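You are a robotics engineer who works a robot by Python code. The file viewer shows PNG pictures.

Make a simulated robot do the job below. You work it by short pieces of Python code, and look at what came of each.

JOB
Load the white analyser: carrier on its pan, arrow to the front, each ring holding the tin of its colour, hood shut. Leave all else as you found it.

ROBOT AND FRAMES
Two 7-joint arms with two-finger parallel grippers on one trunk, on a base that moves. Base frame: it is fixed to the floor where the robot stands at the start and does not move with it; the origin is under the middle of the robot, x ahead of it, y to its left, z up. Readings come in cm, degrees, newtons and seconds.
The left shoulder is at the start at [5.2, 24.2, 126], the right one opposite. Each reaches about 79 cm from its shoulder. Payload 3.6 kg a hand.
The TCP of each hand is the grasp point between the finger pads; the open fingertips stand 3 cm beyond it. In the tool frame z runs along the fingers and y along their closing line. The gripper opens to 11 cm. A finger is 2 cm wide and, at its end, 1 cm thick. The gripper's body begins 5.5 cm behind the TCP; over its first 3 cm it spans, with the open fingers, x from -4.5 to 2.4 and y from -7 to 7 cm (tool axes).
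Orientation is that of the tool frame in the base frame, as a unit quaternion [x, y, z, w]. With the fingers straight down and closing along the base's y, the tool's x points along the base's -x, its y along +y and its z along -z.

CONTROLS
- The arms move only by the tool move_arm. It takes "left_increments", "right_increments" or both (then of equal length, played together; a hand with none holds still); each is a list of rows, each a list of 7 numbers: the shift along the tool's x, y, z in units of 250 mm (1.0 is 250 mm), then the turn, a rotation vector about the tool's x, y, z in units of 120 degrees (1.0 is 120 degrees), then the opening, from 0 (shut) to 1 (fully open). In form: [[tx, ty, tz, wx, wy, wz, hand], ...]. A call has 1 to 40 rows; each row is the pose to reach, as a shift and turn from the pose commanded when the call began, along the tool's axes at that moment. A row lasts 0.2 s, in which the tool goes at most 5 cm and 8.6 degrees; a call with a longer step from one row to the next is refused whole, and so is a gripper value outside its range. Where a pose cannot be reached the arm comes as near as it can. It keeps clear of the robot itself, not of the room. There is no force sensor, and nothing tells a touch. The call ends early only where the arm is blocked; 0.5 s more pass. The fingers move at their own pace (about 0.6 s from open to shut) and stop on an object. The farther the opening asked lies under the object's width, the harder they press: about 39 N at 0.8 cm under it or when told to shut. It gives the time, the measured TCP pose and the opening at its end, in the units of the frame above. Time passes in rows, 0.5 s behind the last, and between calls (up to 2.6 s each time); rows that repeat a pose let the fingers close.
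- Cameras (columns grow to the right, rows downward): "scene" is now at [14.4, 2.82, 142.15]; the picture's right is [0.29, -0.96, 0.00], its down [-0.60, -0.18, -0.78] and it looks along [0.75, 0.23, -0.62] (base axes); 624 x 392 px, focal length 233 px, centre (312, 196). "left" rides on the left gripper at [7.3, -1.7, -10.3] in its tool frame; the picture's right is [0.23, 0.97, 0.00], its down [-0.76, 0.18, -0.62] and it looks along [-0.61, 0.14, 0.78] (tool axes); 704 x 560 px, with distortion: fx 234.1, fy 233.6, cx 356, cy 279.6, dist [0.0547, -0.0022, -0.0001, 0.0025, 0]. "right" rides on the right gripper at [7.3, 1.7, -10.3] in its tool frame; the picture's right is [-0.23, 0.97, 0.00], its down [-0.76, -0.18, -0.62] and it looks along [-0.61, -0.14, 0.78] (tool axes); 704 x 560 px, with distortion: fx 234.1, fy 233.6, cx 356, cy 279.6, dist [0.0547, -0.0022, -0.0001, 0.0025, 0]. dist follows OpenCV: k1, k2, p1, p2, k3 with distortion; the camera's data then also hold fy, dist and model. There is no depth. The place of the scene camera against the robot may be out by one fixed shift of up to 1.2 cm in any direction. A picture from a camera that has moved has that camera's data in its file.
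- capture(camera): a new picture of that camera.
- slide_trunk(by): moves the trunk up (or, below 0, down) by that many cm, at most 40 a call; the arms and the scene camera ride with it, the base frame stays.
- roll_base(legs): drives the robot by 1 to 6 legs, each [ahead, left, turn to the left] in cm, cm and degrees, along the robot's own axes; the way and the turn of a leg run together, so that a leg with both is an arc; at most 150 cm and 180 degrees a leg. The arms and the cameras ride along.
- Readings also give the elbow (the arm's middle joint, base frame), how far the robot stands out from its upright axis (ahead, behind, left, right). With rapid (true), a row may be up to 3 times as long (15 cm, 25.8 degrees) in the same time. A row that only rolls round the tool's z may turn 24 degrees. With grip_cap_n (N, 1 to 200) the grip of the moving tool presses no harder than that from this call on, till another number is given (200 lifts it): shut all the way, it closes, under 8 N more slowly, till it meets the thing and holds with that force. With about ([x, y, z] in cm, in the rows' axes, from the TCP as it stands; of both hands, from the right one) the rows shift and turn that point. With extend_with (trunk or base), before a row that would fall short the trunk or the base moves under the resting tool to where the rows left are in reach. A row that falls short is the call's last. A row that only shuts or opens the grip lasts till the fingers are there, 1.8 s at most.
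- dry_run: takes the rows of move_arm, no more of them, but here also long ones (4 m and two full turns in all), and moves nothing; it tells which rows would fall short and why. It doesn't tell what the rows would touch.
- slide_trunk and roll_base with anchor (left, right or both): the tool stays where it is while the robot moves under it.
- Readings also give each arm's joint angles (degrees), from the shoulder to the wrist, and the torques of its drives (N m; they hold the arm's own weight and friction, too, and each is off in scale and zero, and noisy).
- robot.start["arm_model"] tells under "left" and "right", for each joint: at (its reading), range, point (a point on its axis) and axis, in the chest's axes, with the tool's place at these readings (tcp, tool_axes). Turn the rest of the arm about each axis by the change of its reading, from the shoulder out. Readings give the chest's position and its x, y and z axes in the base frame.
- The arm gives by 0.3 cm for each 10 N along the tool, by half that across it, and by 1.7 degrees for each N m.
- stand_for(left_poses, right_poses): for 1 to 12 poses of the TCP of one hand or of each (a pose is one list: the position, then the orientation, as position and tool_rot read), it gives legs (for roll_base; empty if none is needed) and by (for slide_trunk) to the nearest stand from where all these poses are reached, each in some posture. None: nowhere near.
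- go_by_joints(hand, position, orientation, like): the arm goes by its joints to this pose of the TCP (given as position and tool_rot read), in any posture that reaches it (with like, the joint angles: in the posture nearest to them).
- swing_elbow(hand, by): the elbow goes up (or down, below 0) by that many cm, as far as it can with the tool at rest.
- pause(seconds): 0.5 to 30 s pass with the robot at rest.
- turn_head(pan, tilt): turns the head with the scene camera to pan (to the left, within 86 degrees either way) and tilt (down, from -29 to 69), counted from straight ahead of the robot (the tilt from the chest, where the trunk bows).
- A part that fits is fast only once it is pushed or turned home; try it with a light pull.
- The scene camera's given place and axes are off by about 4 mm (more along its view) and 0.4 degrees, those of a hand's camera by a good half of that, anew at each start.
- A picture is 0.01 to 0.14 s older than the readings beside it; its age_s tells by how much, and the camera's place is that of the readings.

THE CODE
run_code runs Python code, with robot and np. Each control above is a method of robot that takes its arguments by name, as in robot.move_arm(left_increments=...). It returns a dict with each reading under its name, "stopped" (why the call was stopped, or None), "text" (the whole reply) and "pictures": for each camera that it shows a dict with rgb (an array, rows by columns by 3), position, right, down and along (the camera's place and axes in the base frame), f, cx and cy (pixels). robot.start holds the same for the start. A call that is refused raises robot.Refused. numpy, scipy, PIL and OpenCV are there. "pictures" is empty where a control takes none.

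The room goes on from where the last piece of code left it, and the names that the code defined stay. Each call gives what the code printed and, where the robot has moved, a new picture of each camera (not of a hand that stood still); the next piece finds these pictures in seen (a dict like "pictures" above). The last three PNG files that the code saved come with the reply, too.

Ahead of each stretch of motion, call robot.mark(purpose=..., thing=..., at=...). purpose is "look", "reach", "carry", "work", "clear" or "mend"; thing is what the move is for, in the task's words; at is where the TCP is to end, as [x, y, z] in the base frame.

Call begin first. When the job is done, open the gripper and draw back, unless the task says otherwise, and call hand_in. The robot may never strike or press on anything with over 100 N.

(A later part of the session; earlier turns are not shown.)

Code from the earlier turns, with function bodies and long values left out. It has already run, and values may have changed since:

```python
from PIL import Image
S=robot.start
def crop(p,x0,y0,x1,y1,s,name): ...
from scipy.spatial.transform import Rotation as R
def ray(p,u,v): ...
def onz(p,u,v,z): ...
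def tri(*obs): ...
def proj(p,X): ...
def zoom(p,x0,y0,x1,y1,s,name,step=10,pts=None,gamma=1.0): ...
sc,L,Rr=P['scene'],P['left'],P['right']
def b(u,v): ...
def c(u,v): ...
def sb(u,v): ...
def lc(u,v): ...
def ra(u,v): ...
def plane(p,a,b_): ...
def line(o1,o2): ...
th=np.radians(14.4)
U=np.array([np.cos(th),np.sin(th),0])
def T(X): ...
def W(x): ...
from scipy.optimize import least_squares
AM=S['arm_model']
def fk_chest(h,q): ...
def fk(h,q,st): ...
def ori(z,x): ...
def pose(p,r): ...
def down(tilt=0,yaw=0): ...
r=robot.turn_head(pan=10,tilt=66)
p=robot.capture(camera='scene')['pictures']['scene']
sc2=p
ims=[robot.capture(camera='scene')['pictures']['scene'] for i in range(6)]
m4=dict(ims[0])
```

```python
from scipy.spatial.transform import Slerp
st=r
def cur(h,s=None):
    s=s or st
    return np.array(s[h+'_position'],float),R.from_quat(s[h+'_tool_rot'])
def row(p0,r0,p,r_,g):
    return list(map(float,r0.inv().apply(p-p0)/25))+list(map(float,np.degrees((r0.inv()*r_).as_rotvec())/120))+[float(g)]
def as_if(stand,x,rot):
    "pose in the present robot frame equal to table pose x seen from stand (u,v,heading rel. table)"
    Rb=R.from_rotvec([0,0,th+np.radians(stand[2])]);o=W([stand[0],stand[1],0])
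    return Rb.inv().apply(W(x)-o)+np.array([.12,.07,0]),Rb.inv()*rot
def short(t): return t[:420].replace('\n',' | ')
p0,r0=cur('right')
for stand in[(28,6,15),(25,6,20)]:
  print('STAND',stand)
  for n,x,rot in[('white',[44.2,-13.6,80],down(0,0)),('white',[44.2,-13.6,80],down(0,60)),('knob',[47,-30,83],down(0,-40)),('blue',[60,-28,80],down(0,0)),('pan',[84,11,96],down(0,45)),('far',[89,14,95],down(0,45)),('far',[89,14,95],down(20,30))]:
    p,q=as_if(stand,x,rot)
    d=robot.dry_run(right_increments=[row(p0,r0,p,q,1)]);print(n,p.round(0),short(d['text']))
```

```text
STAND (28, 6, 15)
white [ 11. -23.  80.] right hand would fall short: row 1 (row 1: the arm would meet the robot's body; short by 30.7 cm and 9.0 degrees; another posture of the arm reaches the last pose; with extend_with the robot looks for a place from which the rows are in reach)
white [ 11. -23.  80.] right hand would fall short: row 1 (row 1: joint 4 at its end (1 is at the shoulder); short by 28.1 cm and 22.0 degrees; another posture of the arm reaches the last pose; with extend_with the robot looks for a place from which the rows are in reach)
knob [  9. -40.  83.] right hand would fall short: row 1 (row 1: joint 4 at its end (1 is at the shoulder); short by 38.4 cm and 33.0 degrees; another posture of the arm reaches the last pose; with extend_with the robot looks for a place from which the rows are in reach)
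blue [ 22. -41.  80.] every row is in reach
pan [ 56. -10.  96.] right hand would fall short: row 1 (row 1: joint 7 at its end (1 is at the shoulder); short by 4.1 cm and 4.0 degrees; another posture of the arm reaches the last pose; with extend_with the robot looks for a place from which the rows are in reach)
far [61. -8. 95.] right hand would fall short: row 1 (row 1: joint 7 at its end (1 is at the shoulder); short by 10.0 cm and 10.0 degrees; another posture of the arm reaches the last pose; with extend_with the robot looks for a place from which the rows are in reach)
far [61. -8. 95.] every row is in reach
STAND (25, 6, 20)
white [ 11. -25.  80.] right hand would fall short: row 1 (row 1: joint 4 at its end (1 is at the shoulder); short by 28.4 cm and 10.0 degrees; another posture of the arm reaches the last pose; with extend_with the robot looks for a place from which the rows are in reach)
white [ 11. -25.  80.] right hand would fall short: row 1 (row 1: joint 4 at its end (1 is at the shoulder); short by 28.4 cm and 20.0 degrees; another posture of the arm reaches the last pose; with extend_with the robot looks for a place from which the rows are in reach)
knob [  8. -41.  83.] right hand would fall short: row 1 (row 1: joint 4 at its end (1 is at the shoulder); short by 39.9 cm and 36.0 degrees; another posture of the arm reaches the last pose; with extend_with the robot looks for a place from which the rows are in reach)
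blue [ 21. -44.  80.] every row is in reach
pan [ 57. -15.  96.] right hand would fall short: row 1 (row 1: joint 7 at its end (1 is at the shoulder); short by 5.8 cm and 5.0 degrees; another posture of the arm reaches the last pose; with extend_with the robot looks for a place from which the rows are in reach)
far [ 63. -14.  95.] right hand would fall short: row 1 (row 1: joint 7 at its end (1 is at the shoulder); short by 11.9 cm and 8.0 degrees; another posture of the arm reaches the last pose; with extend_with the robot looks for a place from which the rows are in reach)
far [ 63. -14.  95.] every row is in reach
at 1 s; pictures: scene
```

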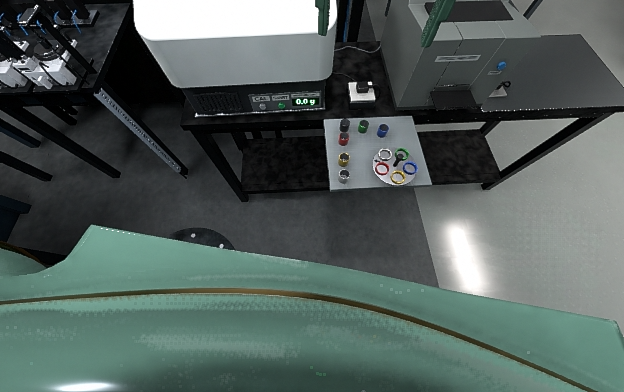

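```python
def path(h,wps,s=None,vmax=4.2,wmax=7.5):
    "dense straight segments; wps: (pos base, rot, grip)"
    p0,r0=cur(h,s);rows=[];pa,ra_=p0,r0
    for p,q,g in wps:
        p=np.array(p,float);n=int(max(1,np.ceil(np.linalg.norm(p-pa)/vmax),np.ceil(np.degrees((ra_.inv()*q).magnitude())/wmax)))
        sl=Slerp([0,1],R.concatenate([ra_,q]))
        for i in range(1,n+1): rows.append(row(p0,r0,pa+(p-pa)*i/n,sl(i/n),g))
        pa,ra_=p,q
    return rows
rd=R.from_quat([0,1,0,0])
def probe(wps):
    rows=[row(p0,r0,np.array(p,float),q,0) for p,q in wps]
    return short(robot.dry_run(right_increments=rows)['text'])
for z in(62,70,80):
  print(z,'side',probe([([35,-35,85],rd),([10,-38,z],rd),([3,-35,z],rd),([3,0,z],rd)]))
  print(z,'diag',probe([([35,-35,85],rd),([28,-28,z],rd),([0,0,z],rd)]))
  print(z,'front',probe([([35,-25,85],rd),([32,-5,z+3],rd),([0,-5,z+3],rd)]))
```

```text
62 side right hand would fall short: row 2, 3, 4 (row 2: joint 5 at its end (1 is at the shoulder); short by 7.8 cm and 0.0 degrees; no clear posture reaches the last pose from here; it does with the base 20.0 cm ahead and 0.0 to the left; with extend_with the robot looks for a place from which the rows are in reach)
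62 diag right hand would fall short: row 3 (row 3: joint 5 at its end (1 is at the shoulder); short by 29.0 cm and 0.0 degrees; no clear posture reaches the last pose from here; it does with the base 14.1 cm ahead and 14.1 to the left; with extend_with the robot looks for a place from which the rows are in reach)
62 front right hand would fall short: row 3 (row 3: the arm would meet the robot's body; short by 20.0 cm and 0.0 degrees; no clear posture reaches the last pose from here; it does with the base 20.0 cm ahead and 0.0 to the left; with extend_with the robot looks for a place from which the rows are in reach)
70 side right hand would fall short: row 2, 3, 4 (row 2: joint 5 at its end (1 is at the shoulder); short by 8.3 cm and 0.0 degrees; no clear posture reaches the last pose from here; it does with the base 20.0 cm ahead and 0.0 to the left; with extend_with the robot looks for a place from which the rows are in reach)
70 diag right hand would fall short: row 3 (row 3: joint 5 at its end (1 is at the shoulder); short by 31.3 cm and 0.0 degrees; no clear posture reaches the last pose from here; it does with the base 20.0 cm ahead and 0.0 to the left; with extend_with the robot looks for a place from which the rows are in reach)
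70 front right hand would fall short: row 3 (row 3: the arm would meet the robot's body; short by 14.3 cm and 0.0 degrees; no clear posture reaches the last pose from here; it does with the base 20.0 cm ahead and 0.0 to the left; with extend_with the robot looks for a place from which the rows are in reach)
80 side right hand would fall short: row 2, 3, 4 (row 2: joint 5 at its end (1 is at the shoulder); short by 5.9 cm and 0.0 degrees; no clear posture reaches the last pose from here; it does with the base 20.0 cm ahead and 0.0 to the left; with extend_with the robot looks for a place from which the rows are in reach)
80 diag right hand would fall short: row 3 (row 3: joint 3, 5 at its end (1 is at the shoulder); short by 29.8 cm and 0.0 degrees; no clear posture reaches the last pose from here; it does with the base 20.0 cm ahead and 0.0 to the left; with extend_with the robot looks for a place from which the rows are in reach)
80 front right hand would fall short: row 3 (row 3: the arm would meet the robot's body; short by 20.7 cm and 0.0 degrees; no clear posture reaches the last pose from here; it does with the base 20.0 cm ahead and 0.0 to the left; with extend_with the robot looks for a place from which the rows are in reach)
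at 1 s; pictures: scene
```

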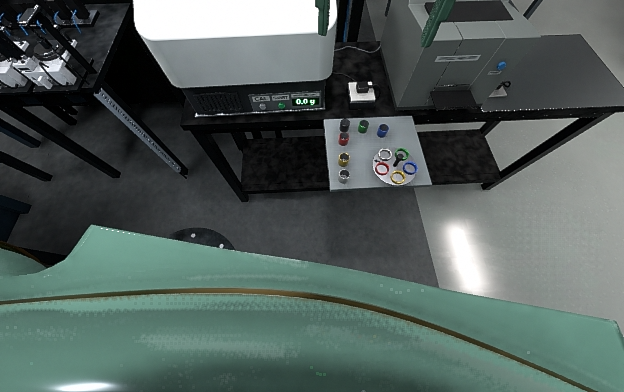

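```python
RNG=np.array(AM['left']['range'])
def chest_for(stand,dz=0):
    Rb=R.from_rotvec([0,0,th+np.radians(stand[2])]).as_matrix()
    c=Rb@(np.array(S['chest position'])-[.12,.07,0])+W([stand[0],stand[1],dz])
    return {'chest position':c,'chest axes':(Rb@np.array(S['chest axes']).T).T}
def ik(h,p,rot,q0,ch,wq=0.002,wl=0.3):
    Rt=rot.as_matrix();q0=np.array(q0,float)
    mid=RNG.mean(1);half=(RNG[:,1]-RNG[:,0])/2
    def f(q):
        pp,Rm,_=fk(h,q,ch)
        return np.concatenate([pp-p,np.degrees(R.from_matrix(Rt.T@Rm).as_rotvec())*.5,wq*(q-q0),wl*((q-mid)/half)**6])
    s=least_squares(f,np.clip(q0,RNG[:,0]+.01,RNG[:,1]-.01),bounds=(RNG[:,0],RNG[:,1]))
    return s.x,np.linalg.norm(s.fun[:6])
def follow(h,wps,q0,ch,n=4,verbose=True):
    q=np.array(q0,float);pa,Rm,_=fk(h,q,ch);ra_=R.from_matrix(Rm)
    for nm,x,rot in wps:
        p=W(x);sl=Slerp([0,1],R.concatenate([ra_,rot]));em=0
        for i in range(1,n+1):
            q,e=ik(h,pa+(p-pa)*i/n,sl(i/n),q,ch);em=max(em,e)
        pa,ra_=p,rot
        if verbose: print('  %-8s'%nm,q.round(0),'err %.1f/%.1f'%(e,em),'elbow',T(fk(h,q,ch)[2][3]).round(0))
    return q
import time;t=time.time()
for stand in[(28,7,0),(26,6,12)]:
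    print(stand);ch=chest_for(stand)
    follow('right',[('via',[62,-20,105],down(0,-40)),('knob',[47,-30,83],down(0,-90)),('via',[62,-10,103],down(0,-30)),('pan',[84,11,99],down(0,10)),('via',[62,-10,103],down(0,-20)),('white',[44.2,-13.6,80],down(0,-20)),('via',[62,-10,103],down(0,-20)),('far',[89,14,96],down(20,20)),('blue',[60,-28,80],down(0,0))],S['right_joint angles'],ch)
print(time.time()-t)
```

```text
(28, 7, 0)
  via      [ 104.   67. -105.  133. -122.  100. -105.] err 0.0/0.0 elbow [ 48. -45. 128.]
  knob     [  47.   86. -102.  130. -157.   60.  -42.] err 0.0/0.0 elbow [ 36. -48. 122.]
  via      [ 100.   47. -104.  131. -123.   96.  -94.] err 0.0/0.0 elbow [ 56. -38. 127.]
  pan      [  93.  -12. -109.   37. -104.   92. -170.] err 0.0/0.0 elbow [ 63.  -8. 124.]
  via      [ 102.   46. -106.  131. -122.   94. -103.] err 0.0/0.0 elbow [ 57. -38. 128.]
  white    [  80.   33. -147.  131. -164.   66.  -56.] err 2.5/2.5 elbow [ 59. -33. 117.]
  via      [ 102.   46. -106.  131. -122.   94. -104.] err 0.0/0.0 elbow [ 57. -38. 128.]
  far      [  88.  -13. -109.   36. -110.   67. -165.] err 0.0/0.0 elbow [ 62.  -7. 121.]
  blue     [  71.   66. -115.  109. -137.   59. -139.] err 0.0/0.0 elbow [ 46. -45. 118.]
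(26, 6, 12)
  via      [ 102.   84. -102.  139. -126.  104. -105.] err 0.0/0.0 elbow [ 48. -45. 126.]
  knob     [  50.   94. -115.  133. -164.   51.  -25.] err 0.1/0.1 elbow [ 42. -47. 125.]
  via      [  95.   62.  -99.  138. -128.  101.  -93.] err 0.0/0.7 elbow [ 58. -39. 125.]
  pan      [  95.    7. -109.   55. -104.   89. -158.] err 0.0/0.0 elbow [ 67. -11. 125.]
  via      [ 101.   61. -105.  138. -126.   97. -101.] err 0.0/0.0 elbow [ 59. -38. 127.]
  white    [  79.   40. -147.  132. -164.   65.  -51.] err 4.1/4.1 elbow [ 63. -30. 117.]
  via      [ 100.   61. -105.  138. -126.   97. -101.] err 0.0/1.0 elbow [ 59. -38. 127.]
  far      [  92.    5. -112.   54. -112.   65. -151.] err 0.0/0.0 elbow [ 66. -10. 123.]
  blue     [  61.   78. -110.  113. -140.   54. -131.] err 0.0/0.0 elbow [ 49. -45. 120.]
6.401007175445557
at 1 s; pictures: none, as the robot has not moved
```

```python
def fwd(pitch_up=0,yaw=0,side=1):
    a=np.radians(pitch_up)
    return R.from_rotvec([0,0,np.radians(yaw)])*ori([np.cos(a),0,np.sin(a)],[0,side,0])
for stand in[(26,6,0),(24,6,10)]:
  ch=chest_for(stand)
  for side in(1,-1):
    print(stand,side)
    follow('left',[('via',[58,44,100],fwd(0,-15,side)),('pre',[62,25,93],fwd(15,0,side)),('lip',[68,25,93],fwd(15,0,side)),('30b',[72,25,109],fwd(15,0,side)),('60b',[84,25,120],fwd(15,0,side)),('90b',[100,25,123],fwd(0,0,side)),('90t',[82,25,141],fwd(0,0,side))],S['left_joint angles'],ch,n=6)
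```

```text
(26, 6, 0) 1
  via      [ 31.  93. -97. 125. -72. -78.  84.] err 0.0/3.3 elbow [ 31.  61. 125.]
  pre      [  16.   43.  -81.  108.  -60. -100.   57.] err 0.0/0.0 elbow [ 36.  49. 102.]
  lip      [ 20.  40. -75. 102. -61. -90.  55.] err 0.0/0.0 elbow [ 38.  48. 101.]
  30b      [ 30.  48. -66. 128. -40. -83.  28.] err 0.0/0.0 elbow [ 42.  51. 106.]
  60b      [ 53.  42. -59. 116. -18. -72.  14.] err 0.0/0.0 elbow [ 50.  49. 110.]
  90b      [ 76.  28. -64.  78.   6. -53.  -4.] err 0.0/0.0 elbow [ 59.  43. 118.]
  90t      [  89.   39.  -51.  119.   49. -100.   -2.] err 0.0/0.0 elbow [ 57.  48. 125.]
(26, 6, 0) -1
  via      [  43.   93. -109.  125.   64.   77.   40.] err 0.0/0.0 elbow [ 31.  61. 125.]
  pre      [ 16.  43. -80. 108.  59.  99.  -4.] err 0.0/0.0 elbow [ 36.  49. 102.]
  lip      [ 20.  40. -74. 102.  67.  89.   2.] err 0.0/0.0 elbow [ 38.  48. 101.]
  30b      [ 29.  47. -65. 127.  92.  82. -20.] err 0.0/0.0 elbow [ 42.  51. 105.]
  60b      [ 55.  43. -62. 116. 122.  73. -25.] err 0.0/0.0 elbow [ 51.  49. 111.]
  90b      [ 68.  24. -49.  78. 158.  51. -44.] err 0.0/0.0 elbow [ 58.  41. 114.]
  90t      [  65.   -1.   -9.  119.  140.  107. -116.] err 0.0/0.0 elbow [ 59.  29. 113.]
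(24, 6, 10) 1
  via      [ 48.  83. -99. 120. -76. -58.  77.] err 0.0/0.4 elbow [ 24.  61. 121.]
  pre      [ 25.  36. -83. 101. -63. -86.  53.] err 0.0/0.0 elbow [ 31.  48. 101.]
  lip      [ 29.  31. -79.  93. -64. -78.  53.] err 0.0/0.0 elbow [ 34.  46. 100.]
  30b      [ 40.  36. -71. 116. -41. -72.  25.] err 0.0/0.0 elbow [ 38.  49. 104.]
  60b      [ 61.  27. -65. 101. -22. -62.  13.] err 0.0/0.0 elbow [ 47.  47. 111.]
  90b      [ 85.   8. -73.  51.   1. -37.  -1.] err 0.0/0.0 elbow [ 55.  37. 121.]
  90t      [ 95.  28. -62. 104.  42. -84.  -5.] err 0.0/0.0 elbow [ 51.  48. 127.]
(24, 6, 10) -1
  via      [  49.   83. -100.  120.   73.   58.   46.] err 0.0/0.0 elbow [ 24.  62. 121.]
  pre      [ 23.  36. -81. 101.  66.  85.   3.] err 0.0/0.0 elbow [ 31.  48. 100.]
  lip      [ 28.  31. -78.  93.  71.  77.   9.] err 0.0/0.0 elbow [ 34.  46. 100.]
  30b      [ 39.  36. -69. 116.  99.  71. -16.] err 0.0/0.0 elbow [ 38.  49. 104.]
  60b      [ 62.  28. -67. 101. 125.  63. -19.] err 0.0/0.0 elbow [ 47.  47. 111.]
  90b      [ 74.   1. -44.  51. 158.  34. -46.] err 0.0/0.0 elbow [ 54.  35. 117.]
  90t      [  68.   -6.  -17.  104.  149.   92. -104.] err 0.0/0.0 elbow [ 54.  32. 114.]
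at 1 s; pictures: none, as the robot has not moved
```

```python
rng=np.random.default_rng(0)
def sols(h,x,rot,ch,n=14):
    out=[]
    for i in range(n):
        q0=RNG[:,0]+rng.random(7)*(RNG[:,1]-RNG[:,0])
        q,e=ik(h,W(x),rot,q0,ch,wq=0.0005)
        if e<.3 and not any(np.abs(q-o).max()<25 for o in out): out.append(q)
    return out
ch=chest_for((28,7,0))
for nm,x,rot in[('white',[44.2,-13.6,80],down(0,0)),('white-90',[44.2,-13.6,80],down(0,-90)),('yellow',[50,-14.4,80],down(0,0)),('knob',[47,-30,83],down(0,-90)),('far',[89,14,96],down(15,20))]:
    print(nm)
    for q in sols('right',x,rot,ch): print('   ',q.round(0),T(fk('right',q,ch)[2][3]).round(0))
```

```text
white
    [-35.  -5.  -5. 133. 135. 114. 142.] [ 15. -14. 100.]
    [ 167.  137.  137.  133.  161.  108. -158.] [ 28. -37. 102.]
    [ -30.   17.  -18.  133.   41. -116.   63.] [ 18. -26. 100.]
    [ 11.  54. -71. 133.  52. -99. 106.] [ 36. -41. 105.]
    [ 167.  137.  137.  133.   50. -108.   91.] [ 28. -37. 102.]
white-90
    [165. 139. 139. 133. 159. 109. -71.] [ 27. -36. 102.]
    [ -34.   -0.   -8.  133.   33. -115.  134.] [ 15. -17. 100.]
    [  48.   53. -114.  133.   50.  -87. -147.] [ 47. -40. 110.]
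    [ 159.  145.  147.  133.   48. -111.  172.] [ 24. -34. 101.]
yellow
    [ 31.  55. -83. 127.  60. -93. 105.] [ 42. -41. 108.]
    [ 170.  144.  147.  128.   57. -114.   83.] [ 29. -34. 100.]
    [  73.   46. -132.  127. -164.   71.  -97.] [ 54. -38. 115.]
knob
    [ -32.   23.   17.  131.   68. -118.  133.] [ 18. -30. 102.]
    [ 83. -15. 140. 131. 118.  73. 116.] [ 63. -11. 117.]
    [  21.   86.  -75.  130. -157.   62.  -45.] [ 35. -48. 121.]
    [ 83. -15. 140. 130. -21. -73. -24.] [ 63. -11. 117.]
far
    [ 82. -21. -85.  17.  94. -79.  42.] [ 60.  -3. 120.]
    [  77.  -23.  -53.   16. -164.   84.  172.] [ 60.  -3. 119.]
at 1 s; pictures: none, as the robot has not moved
```

```python
stand=(27,7,0);ch=chest_for(stand)
ready={'right':([52,-26,97],down(-10,0),[50,70,-95,130,70,-90,110]),'left':([57,40,92],fwd(15,-10,1),[16,60,-81,108,-60,-100,57])}
goal={}
for h,(x,rot,like) in ready.items():
    q,e=ik(h,W(x),rot,like,ch);p,rr=as_if(stand,x,rot);goal[h]=(p,rr,q)
    print(h,q.round(0),round(e,2),p.round(1),'elbow',T(fk(h,q,ch)[2][3]))
    qa=np.array(st[h+'_joint angles'])
    for s in np.linspace(0,1,9):
        pp,Rm,pts=fk(h,qa+(q-qa)*s,st);print('   ',pp.round(0),T(pp).round(0),Rm[:,2].round(1),'elb',pts[3].round(0))
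    rows=path(h,[(p,rr,1)])
    print(len(rows),short(robot.dry_run(**{h+'_increments':rows})['text']))
```

```text
right [  64.   83.  -82.  138.  109. -100.   86.] 0.01 [ 25.1 -32.9  97. ] elbow [ 37.75 -47.88 122.93]
    [ 41.  -1. 123.] [ 39. -12. 123.] [ 0.  0. -1.] elb [ 32. -29. 141.]
    [ 38.   2. 122.] [ 37.  -8. 122.] [-0.3  0.4 -0.9] elb [ 33. -34. 137.]
    [ 37.   4. 125.] [ 37.  -5. 125.] [-0.3  0.8 -0.5] elb [ 32. -38. 133.]
    [ 42.   3. 128.] [ 41.  -8. 128.] [-0.1  1.  -0.1] elb [ 31. -42. 129.]
    [ 48.  -2. 126.] [ 46. -14. 126.] [0.3 0.9 0. ] elb [ 28. -46. 126.]
    [ 52. -10. 118.] [ 48. -23. 118.] [ 0.7  0.7 -0.2] elb [ 24. -49. 123.]
    [ 49. -19. 108.] [ 42. -31. 108.] [ 0.7  0.4 -0.6] elb [ 20. -51. 122.]
    [ 39. -27.  99.] [ 31. -36.  99.] [ 0.3  0.2 -0.9] elb [ 15. -53. 122.]
    [ 25. -33.  97.] [ 16. -38.  97.] [-0.2  0.  -1. ] elb [ 11. -55. 123.]
11 every row is in reach
left [   9.   67.  -82.  105.  -70. -103.   87.] 0.0 [30.1 33.1 92. ] elbow [ 33.39  58.61 110.93]
    [ 45.  37. 124.] [ 53.  25. 124.] [-0. -0. -1.] elb [ 21.  50. 132.]
    [ 48.  43. 115.] [ 57.  30. 115.] [ 0.   0.3 -0.9] elb [ 22.  50. 128.]
    [ 49.  49. 109.] [ 60.  35. 109.] [ 0.1  0.6 -0.8] elb [ 22.  51. 124.]
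    [ 49.  52. 104.] [ 61.  38. 104.] [ 0.2  0.8 -0.5] elb [ 21.  51. 121.]
    [ 49.  54. 101.] [ 60.  40. 101.] [ 0.4  0.9 -0.3] elb [ 19.  51. 117.]
    [47. 52. 99.] [59. 39. 99.] [ 0.6  0.8 -0. ] elb [ 16.  51. 115.]
    [44. 47. 96.] [54. 35. 96.] [0.8 0.6 0.2] elb [ 13.  51. 113.]
    [39. 41. 94.] [48. 30. 94.] [0.9 0.2 0.2] elb [ 10.  51. 111.]
    [30. 33. 92.] [37. 25. 92.] [ 1.  -0.2  0.3] elb [  7.  52. 111.]
18 left hand would fall short: row 7, 8, 9, 10, 11, 12, 13, 14, 15, 16, 17, 18 (row 7: joint 4 at its end (1 is at the shoulder); short by 1.1 cm and 4.0 degrees; another posture of the arm reaches the last pose; with extend_with the robot looks for a place from which the rows are in reach)
at 1 s; pictures: scene
```

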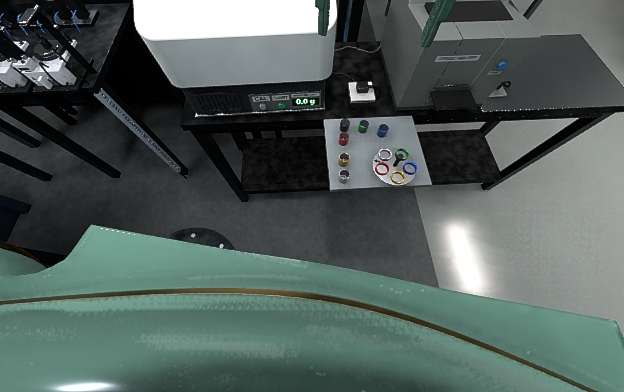

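```python
def resample(h,Ps,Rs,Gs,s=None,vmax=4.4,wmax=7.8,ease=True):
    "dense poses -> rows at even effort"
    p0,r0=cur(h,s)
    d=[0]
    for i in range(1,len(Ps)):
        d.append(d[-1]+max(np.linalg.norm(Ps[i]-Ps[i-1])/vmax,np.degrees((Rs[i-1].inv()*Rs[i]).magnitude())/wmax,1e-6))
    d=np.array(d);Ltot=d[-1]
    if ease and Ltot>2:
        n=int(np.ceil(Ltot+1.2));w=np.ones(n);w[0]=.55;w[-1]=.45;w[-2]=.85
    else:
        n=int(np.ceil(Ltot));w=np.ones(n)
    tt=np.cumsum(w)/w.sum()*Ltot;tt[-1]=Ltot;tt=np.minimum(tt,Ltot)
    sl=Slerp(d,R.concatenate(Rs));Ps=np.array(Ps)
    return [row(p0,r0,np.array([np.interp(t,d,Ps[:,k]) for k in range(3)]),sl(t),np.interp(t,d,Gs)) for t in tt]
h='left';qa=np.array(st['left_joint angles']);pg,rg,qg=goal[h]
def jpath(ka,kw):
    Ps=[];Rs=[]
    p0,r0=cur(h)
    for s in np.linspace(0,1,60):
        q=qa.copy();q[:4]+= (qg-qa)[:4]*(1-(1-s)**ka);q[4:]+=(qg-qa)[4:]*s**kw
        pp,Rm,_=fk(h,q,st);Ps.append(pp);Rs.append(R.from_matrix(Rm))
    Ps=np.array(Ps);Ps+=np.linspace(1,0,60)[:,None]*(p0-Ps[0])
    return Ps,Rs
for ka,kw in[(1,1),(1.6,1),(2.2,1)]:
    Ps,Rs=jpath(ka,kw);rows=resample(h,Ps,Rs,np.ones(60))
    print(ka,kw,len(rows),T(Ps[::8]).round(0).tolist(),short(robot.dry_run(left_increments=rows)['text']))
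p0,r0=cur(h)
for via in[(42,44,96),(38,44,92),(42,40,90)]:
  for lag in(1,1.5,2):
    ss=np.linspace(0,1,60);via=np.array(via,float)
    Ps=[(1-s)**2*p0+2*s*(1-s)*via+s*s*pg for s in ss];sl=Slerp([0,1],R.concatenate([r0,rg]));Rs=[sl(s**lag) for s in ss]
    rows=resample(h,Ps,Rs,np.ones(60));print(via,lag,len(rows),short(robot.dry_run(left_increments=rows)['text'])[:200])
```

```text
1 1 23 [[53.0, 25.0, 124.0], [58.0, 30.0, 115.0], [60.0, 36.0, 108.0], [61.0, 39.0, 103.0], [60.0, 40.0, 100.0], [57.0, 37.0, 98.0], [51.0, 32.0, 95.0], [42.0, 27.0, 93.0]] every row is in reach
1.6 1 24 [[53.0, 25.0, 124.0], [56.0, 31.0, 109.0], [55.0, 37.0, 99.0], [53.0, 41.0, 92.0], [50.0, 42.0, 89.0], [48.0, 40.0, 88.0], [44.0, 34.0, 88.0], [39.0, 27.0, 91.0]] every row is in reach
2.2 1 26 [[53.0, 25.0, 124.0], [53.0, 31.0, 105.0], [49.0, 38.0, 92.0], [45.0, 43.0, 86.0], [42.0, 44.0, 83.0], [42.0, 41.0, 84.0], [41.0, 35.0, 86.0], [39.0, 27.0, 90.0]] every row is in reach
[42. 44. 96.] 1 19 every row is in reach
[42. 44. 96.] 1.5 20 every row is in reach
[42. 44. 96.] 2 21 every row is in reach
[38. 44. 92.] 1 19 every row is in reach
[38. 44. 92.] 1.5 20 every row is in reach
[38. 44. 92.] 2 21 every row is in reach
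[42. 40. 90.] 1 19 every row is in reach
[42. 40. 90.] 1.5 20 every row is in reach
[42. 40. 90.] 2 21 every row is in reach
at 1 s; pictures: scene
```

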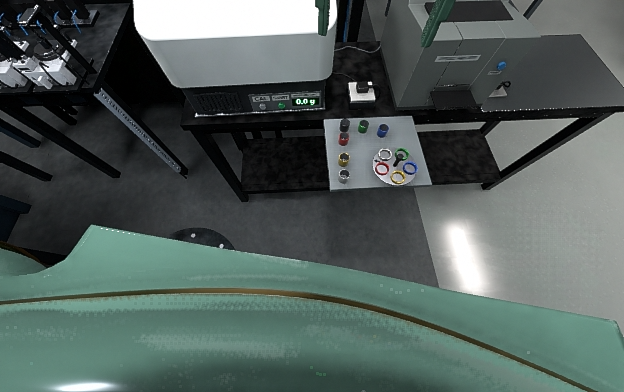

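```python
def bez(pts,s):
    pts=[np.array(p,float) for p in pts]
    while len(pts)>1: pts=[(1-s)*a+s*b_ for a,b_ in zip(pts[:-1],pts[1:])]
    return pts[0]
def upd(r):
    global st
    st=r
    if r['stopped']: print('STOPPED',r['stopped']);print(r['text'])
    return r
def show(h):
    p,q=cur(h);print(h,T(p),'z',T(q.apply([0,0,1])),'x',T(q.apply([1,0,0])),'w',st[h+'_width'],'q',st[h+'_joint angles'],'tq',st[h+'_joint torques'],'elb',T(st[h+'_elbow']))
p0,r0=cur('left');ss=np.linspace(0,1,60)
Ps=[bez([p0,(42,41,93),pg],s) for s in ss];sl=Slerp([0,1],R.concatenate([r0,rg]));Rs=[sl(s) for s in ss]
rows=resample('left',Ps,Rs,np.ones(60))
d=robot.dry_run(left_increments=rows)['text'];print(d)
if 'every row' in d:
    robot.mark(purpose='reach',thing='hood',at=list(map(float,pg)))
    upd(robot.move_arm(left_increments=rows));show('left')
    p,rr,q=goal['right']
    robot.mark(purpose='reach',thing='carrier',at=list(map(float,p)))
    upd(robot.go_by_joints(hand='right',position=list(map(float,p)),orientation=list(map(float,rr.as_quat())),like=list(map(float,q))));show('right');print(st['text'])
```

```text
every row is in reach
left [37.39 24.53 91.9 ] z [ 0.88 -0.4   0.26] x [ 0.41  0.91 -0.  ] w 11.0 q [33.5, 64.6, -113.6, 104.0, -54.5, -119.4, 93.9] tq [4.47, 7.29, 1.73, 2.55, -0.53, -0.75, -0.11] elb [ 24.05  46.58 111.42]
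right [ 16.18 -38.18  96.88] z [-0.17  0.04 -0.99] x [-0.95  0.25  0.17] w 11.0 q [66.3, 83.3, -85.1, 138.4, 108.5, -99.2, 86.2] tq [6.86, 2.81, 5.09, 2.88, 0.21, -0.12, 0.14] elb [ -3.04 -55.7  123.1 ]
time_s: 10.8
left_position: [30.17, 33.16, 92.09]
left_tool_rot: [0.464, 0.391, 0.512, 0.608]
left_width: 11.0
left_joint angles: [33.6, 64.9, -113.7, 104.5, -54.6, -119.3, 93.6]
left_joint torques: [4.38, 7.29, 1.22, 2.34, -0.51, -0.77, -0.15]
left_elbow: [11.55, 50.97, 111.78]
right_position: [25.17, -32.96, 96.88]
right_tool_rot: [0.0, 0.996, 0.0, -0.086]
right_width: 11.0
right_joint angles: [66.3, 83.3, -85.1, 138.4, 108.5, -99.2, 86.2]
right_joint torques: [6.86, 2.81, 5.09, 2.88, 0.21, -0.12, 0.14]
right_elbow: [10.91, -54.71, 123.1]
trunk travel left (down, up): [-37.5, 38.8]
robot x, y, heading: [0.12, 0.07, 0.0]
stands out: [34.8, 27.0, 58.5, 61.4]
chest position: [3.29, 0.1, 126.18]
chest axes: [[0.996, 0.0, -0.089], [0.0, 1.0, 0.0], [0.089, 0.0, 0.996]]
head pan, tilt: [10.0, 66.1]
at 11 s; pictures: scene, right, left
```

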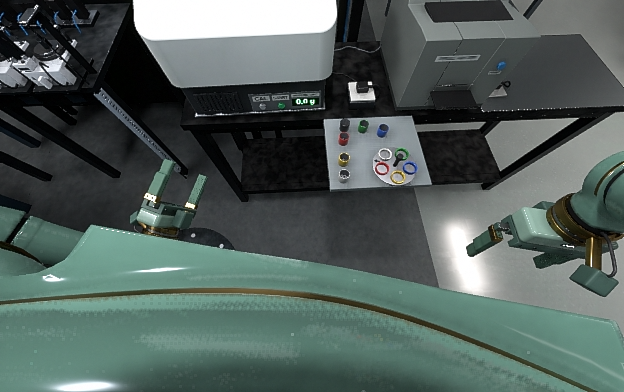

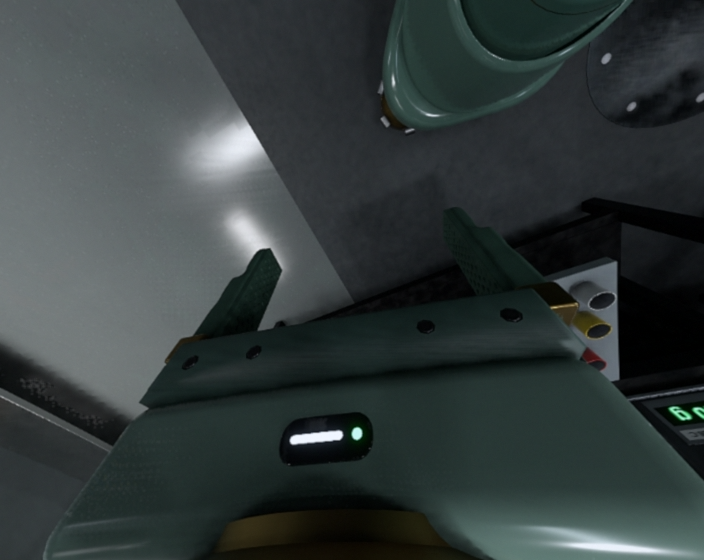

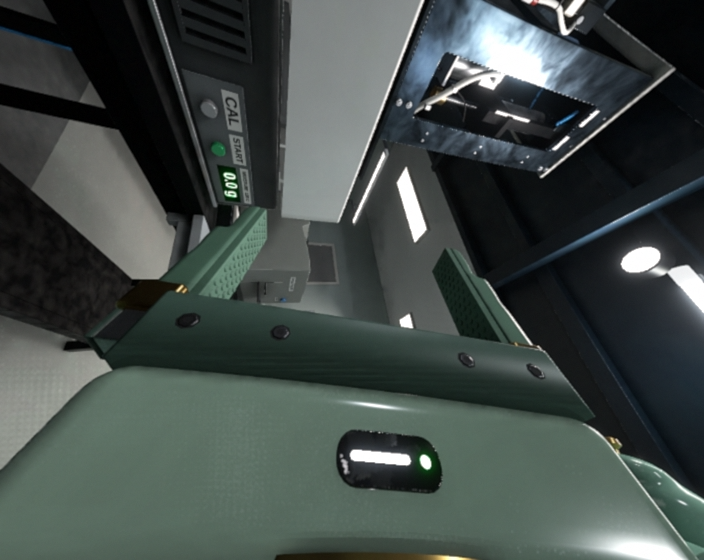

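```python
def avg(cam,n=4):
    ims=[robot.capture(camera=cam)['pictures'][cam] for i in range(n)]
    m=dict(ims[0]); m['rgb']=np.mean([i['rgb'] for i in ims],0).astype(np.uint8);return m
L2=avg('left');R2=avg('right')
a=L2['rgb'][0:260,150:450];a=(255*(a/255.)**.6).astype(np.uint8)
Image.fromarray(np.rot90(a)).resize((260*5,300*5),Image.BICUBIC).save('a.png')
zoom(R2,360,0,704,200,4,'b.png',step=20,gamma=0.6)
zoom(L2,230,0,420,240,5,'c.png',step=10,gamma=0.6)
```

```text
at 11 s; pictures: a.png, b.png, c.png
```

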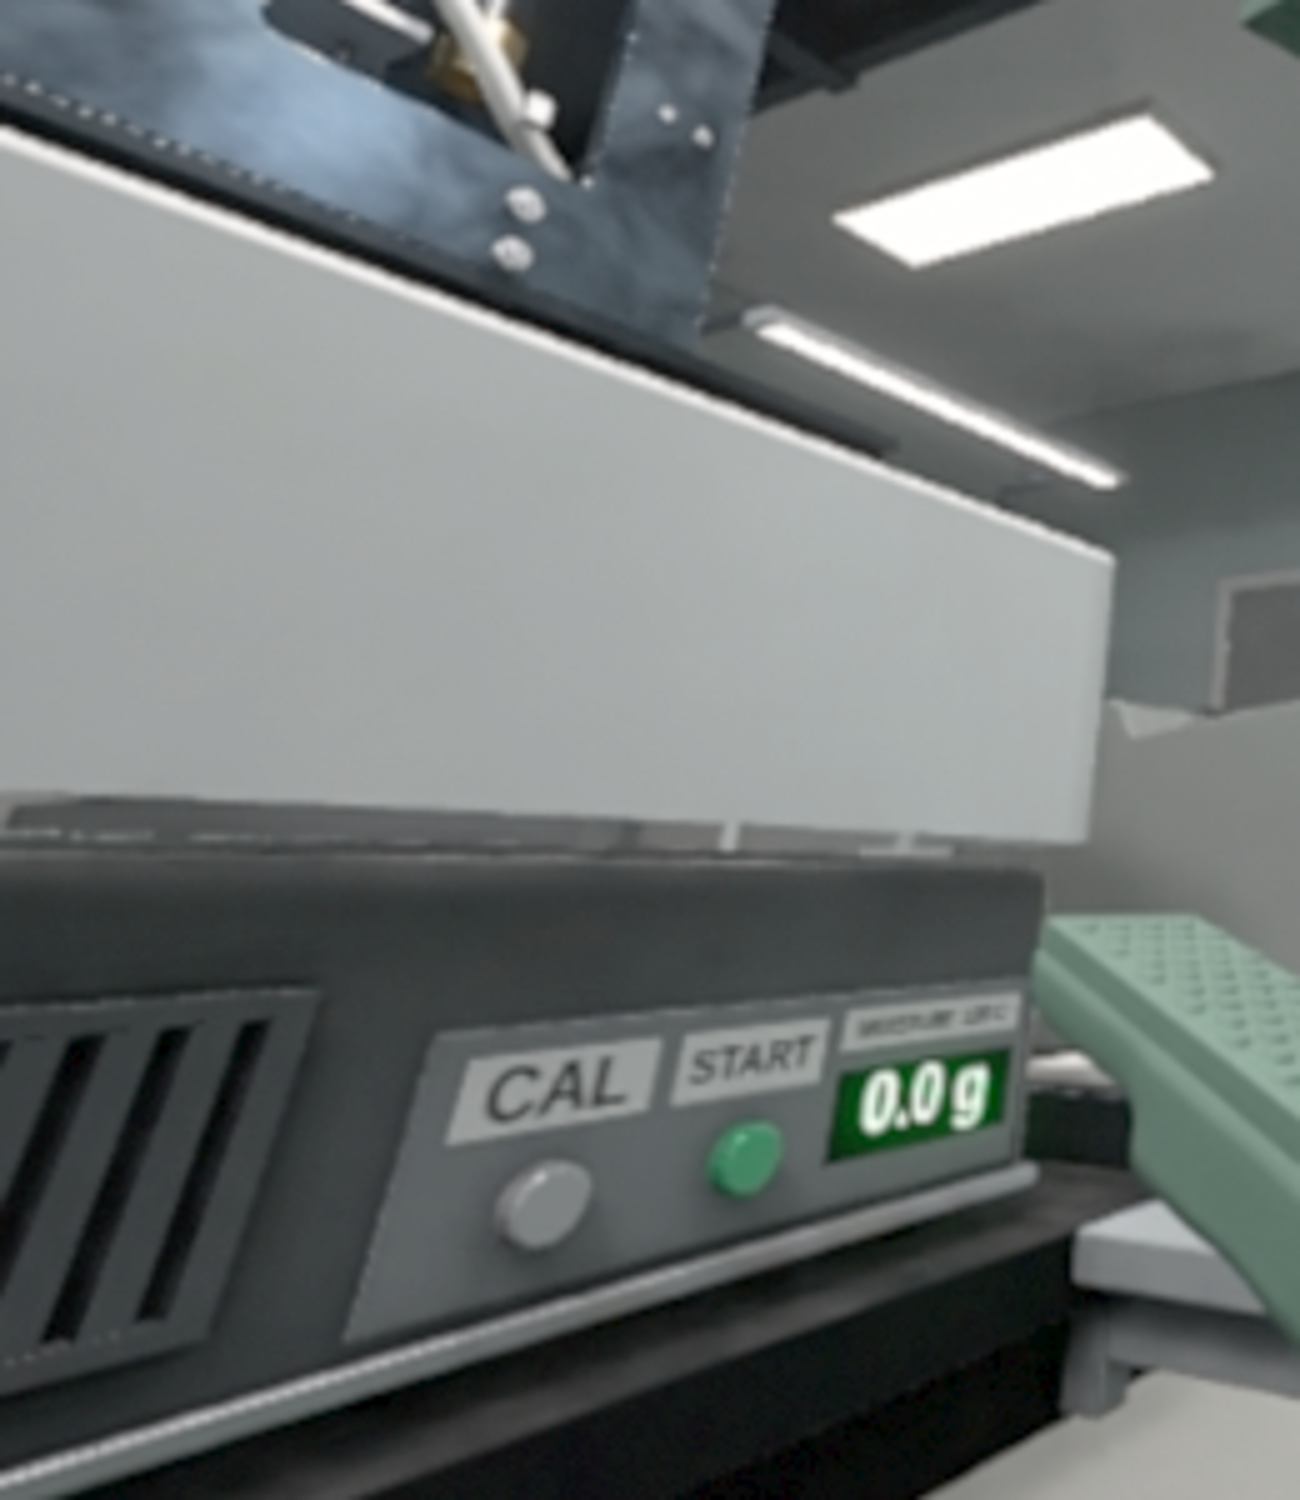

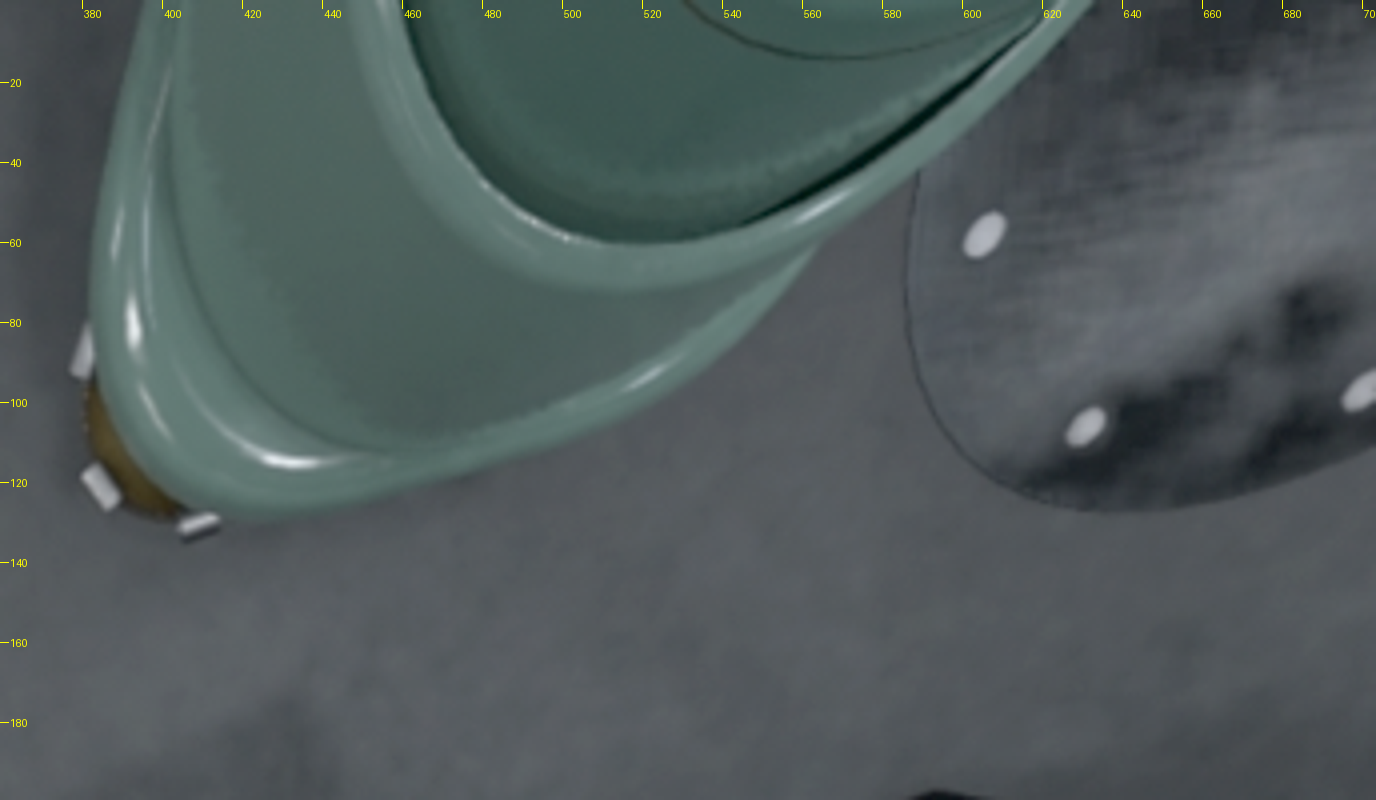

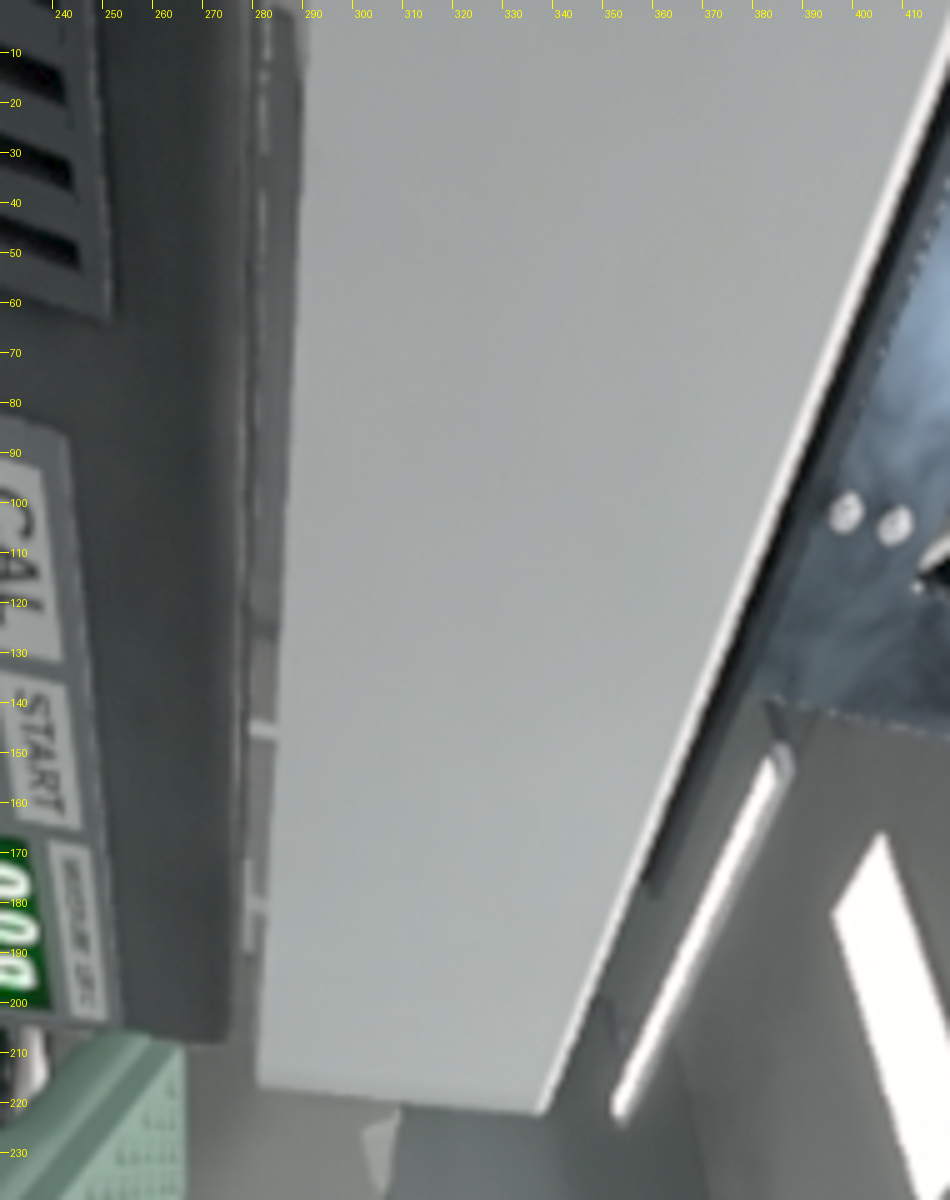

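```python
print(R2['position'])
for uv in [(450,20),(465,55),(510,72),(560,60),(600,30),(630,2),(570,15),(532,2)]:
    print(uv,[onz(R2,*uv,z)[:2].round(0).tolist() for z in(35,45,55,65,75)])
def lc2(u,v): return (L2,230+u/5-.5,v/5-.5)
print('lip',line((lc2(303,100),lc2(262,1000)),(lc(340,337),lc(920,325))),line((lc2(303,100),lc2(262,1000)),(sb(170,518),sb(770,534))))
print('top',line((lc2(948,50),lc2(560,1075)),(lc(225,530),lc(950,517))))
def onu(p,u_,v_,uu):
    o,d=ray(p,u_,v_);return o+d*(uu-o@U)/(d@U)
for a_ in[(303,100),(262,1000)]: print('lip',T(onu(*lc2(*a_),68.3)))
for a_ in[(250,100),(235,900)]: print('base top',T(onu(*lc2(*a_),70.6)))
print('cal',T(tri(sb(489,617),lc(487,265),(L2,208.5,108.5))[0]),'start',T(tri(sb(577,619),lc(361,269),(L2,218,149))[0]))
```

```text
[ 19.71 -31.29 108.37]
(450, 20) [[1.0, -10.0], [4.0, -13.0], [6.0, -16.0], [9.0, -19.0], [11.0, -22.0]]
(465, 55) [[8.0, -7.0], [9.0, -10.0], [11.0, -13.0], [13.0, -17.0], [14.0, -20.0]]
(510, 72) [[13.0, 3.0], [14.0, -2.0], [15.0, -6.0], [16.0, -11.0], [17.0, -16.0]]
(560, 60) [[14.0, 13.0], [15.0, 7.0], [15.0, 1.0], [16.0, -5.0], [17.0, -11.0]]
(600, 30) [[11.0, 19.0], [12.0, 12.0], [13.0, 5.0], [15.0, -1.0], [16.0, -8.0]]
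(630, 2) [[9.0, 23.0], [10.0, 16.0], [12.0, 8.0], [13.0, 1.0], [15.0, -7.0]]
(570, 15) [[7.0, 13.0], [9.0, 7.0], [11.0, 1.0], [12.0, -5.0], [14.0, -11.0]]
(532, 2) [[3.0, 6.0], [5.0, 1.0], [8.0, -4.0], [10.0, -9.0], [12.0, -14.0]]
lip (array([63.59, 30.  , 89.94]), array([ 0.252, -0.968, -0.002]), np.float64(0.9108276226709652)) (array([64.29, 30.  , 89.98]), array([-0.255,  0.967,  0.002]), np.float64(0.7285731346598343))
top (array([ 63.42,  30.  , 103.5 ]), array([ 0.248, -0.969,  0.002]), np.float64(0.9694526058660196))
lip [68.3  22.29 89.92]
lip [68.3  -3.95 89.87]
base top [70.6  21.16 88.93]
base top [70.6  -1.16 88.81]
cal [70.45  9.98 80.03] start [70.52  3.77 80.04]
at 11 s; pictures: none, as the robot has not moved
```

```python
robot.mark(purpose='reach',thing='hood',at=list(map(float,W([57,40,92]))))
upd(robot.roll_base(legs=[[25.8,10.3,14.4]]));print(st['text']);print(T(list(st['robot x, y, heading'][:2])+[0]))
upd(robot.turn_head(pan=0,tilt=42))
show('left');show('right')
```

```text
time_s: 13.8
left_position: [45.05, 52.79, 92.12]
left_tool_rot: [0.413, 0.446, 0.583, 0.539]
left_width: 11.0
left_joint angles: [33.7, 64.9, -113.7, 104.5, -54.6, -119.2, 93.6]
left_joint torques: [3.7, 6.93, 1.17, 2.52, -0.38, -0.77, -0.13]
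left_elbow: [22.36, 65.69, 111.69]
right_position: [56.61, -12.21, 96.96]
right_tool_rot: [-0.125, 0.988, -0.011, -0.085]
right_width: 11.0
right_joint angles: [66.3, 83.3, -85.1, 138.3, 108.6, -99.2, 86.2]
right_joint torques: [5.6, 3.28, 4.93, 2.92, 0.06, 0.08, 0.08]
right_elbow: [48.55, -36.86, 122.97]
trunk travel left (down, up): [-37.5, 38.8]
robot x, y, heading: [24.14, 13.39, 14.7]
stands out: [34.8, 30.5, 58.4, 61.4]
chest position: [27.24, 14.27, 126.3]
chest axes: [[0.9648, 0.2477, -0.0885], [-0.2486, 0.9686, 0.0003], [0.0858, 0.0217, 0.9961]]
head pan, tilt: [10.0, 66.1]
[26.71  6.97  0.  ]
left [56.79 39.94 92.09] z [ 0.95 -0.17  0.26] x [0.17 0.98 0.  ] w 11.0 q [33.7, 64.9, -113.7, 104.5, -54.6, -119.2, 93.6] tq [3.87, 7.16, 1.56, 2.52, -0.44, -0.72, -0.15] elb [ 37.99  58.07 111.69]
right [ 51.81 -25.89  96.95] z [-0.17 -0.   -0.99] x [-0.99 -0.    0.17] w 11.0 q [66.3, 83.3, -85.1, 138.4, 108.6, -99.2, 86.2] tq [6.31, 2.79, 4.86, 2.93, 0.15, -0.04, 0.12] elb [ 37.86 -47.78 122.97]
at 15 s; pictures: scene, right, left
```

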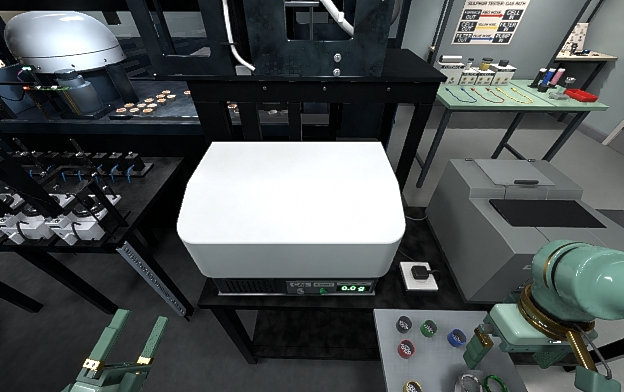

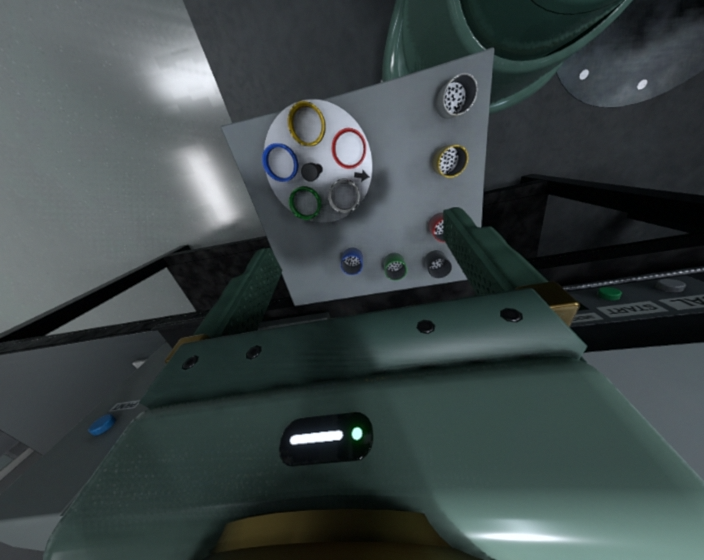

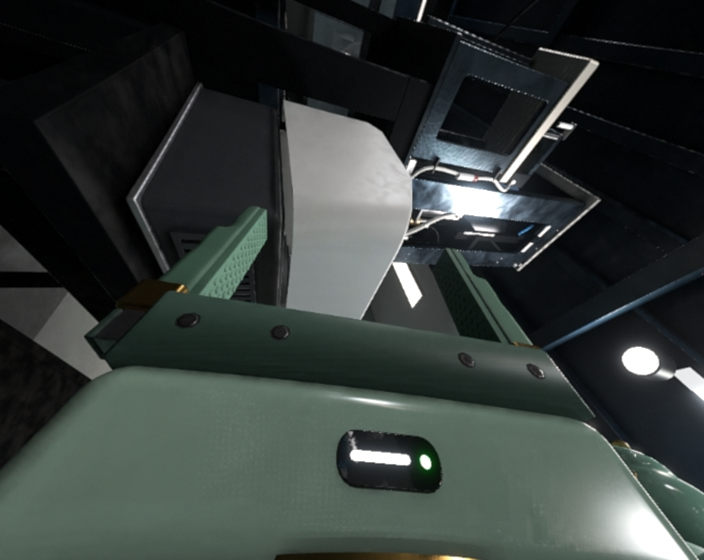

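```python
L3=avg('left');R3=avg('right');S3=avg('scene')
zoom(L3,180,70,430,330,5,'a.png',step=10,gamma=0.6)
zoom(S3,165,125,445,315,5,'b.png',step=10,gamma=0.7)
zoom(L3,250,80,330,190,11,'c.png',step=5,gamma=0.5)
print(T(L3['position']),T(S3['position']))
```

```text
[48.81 48.94 87.85] [ 41.19   6.99 141.57]
at 15 s; pictures: a.png, b.png, c.png
```

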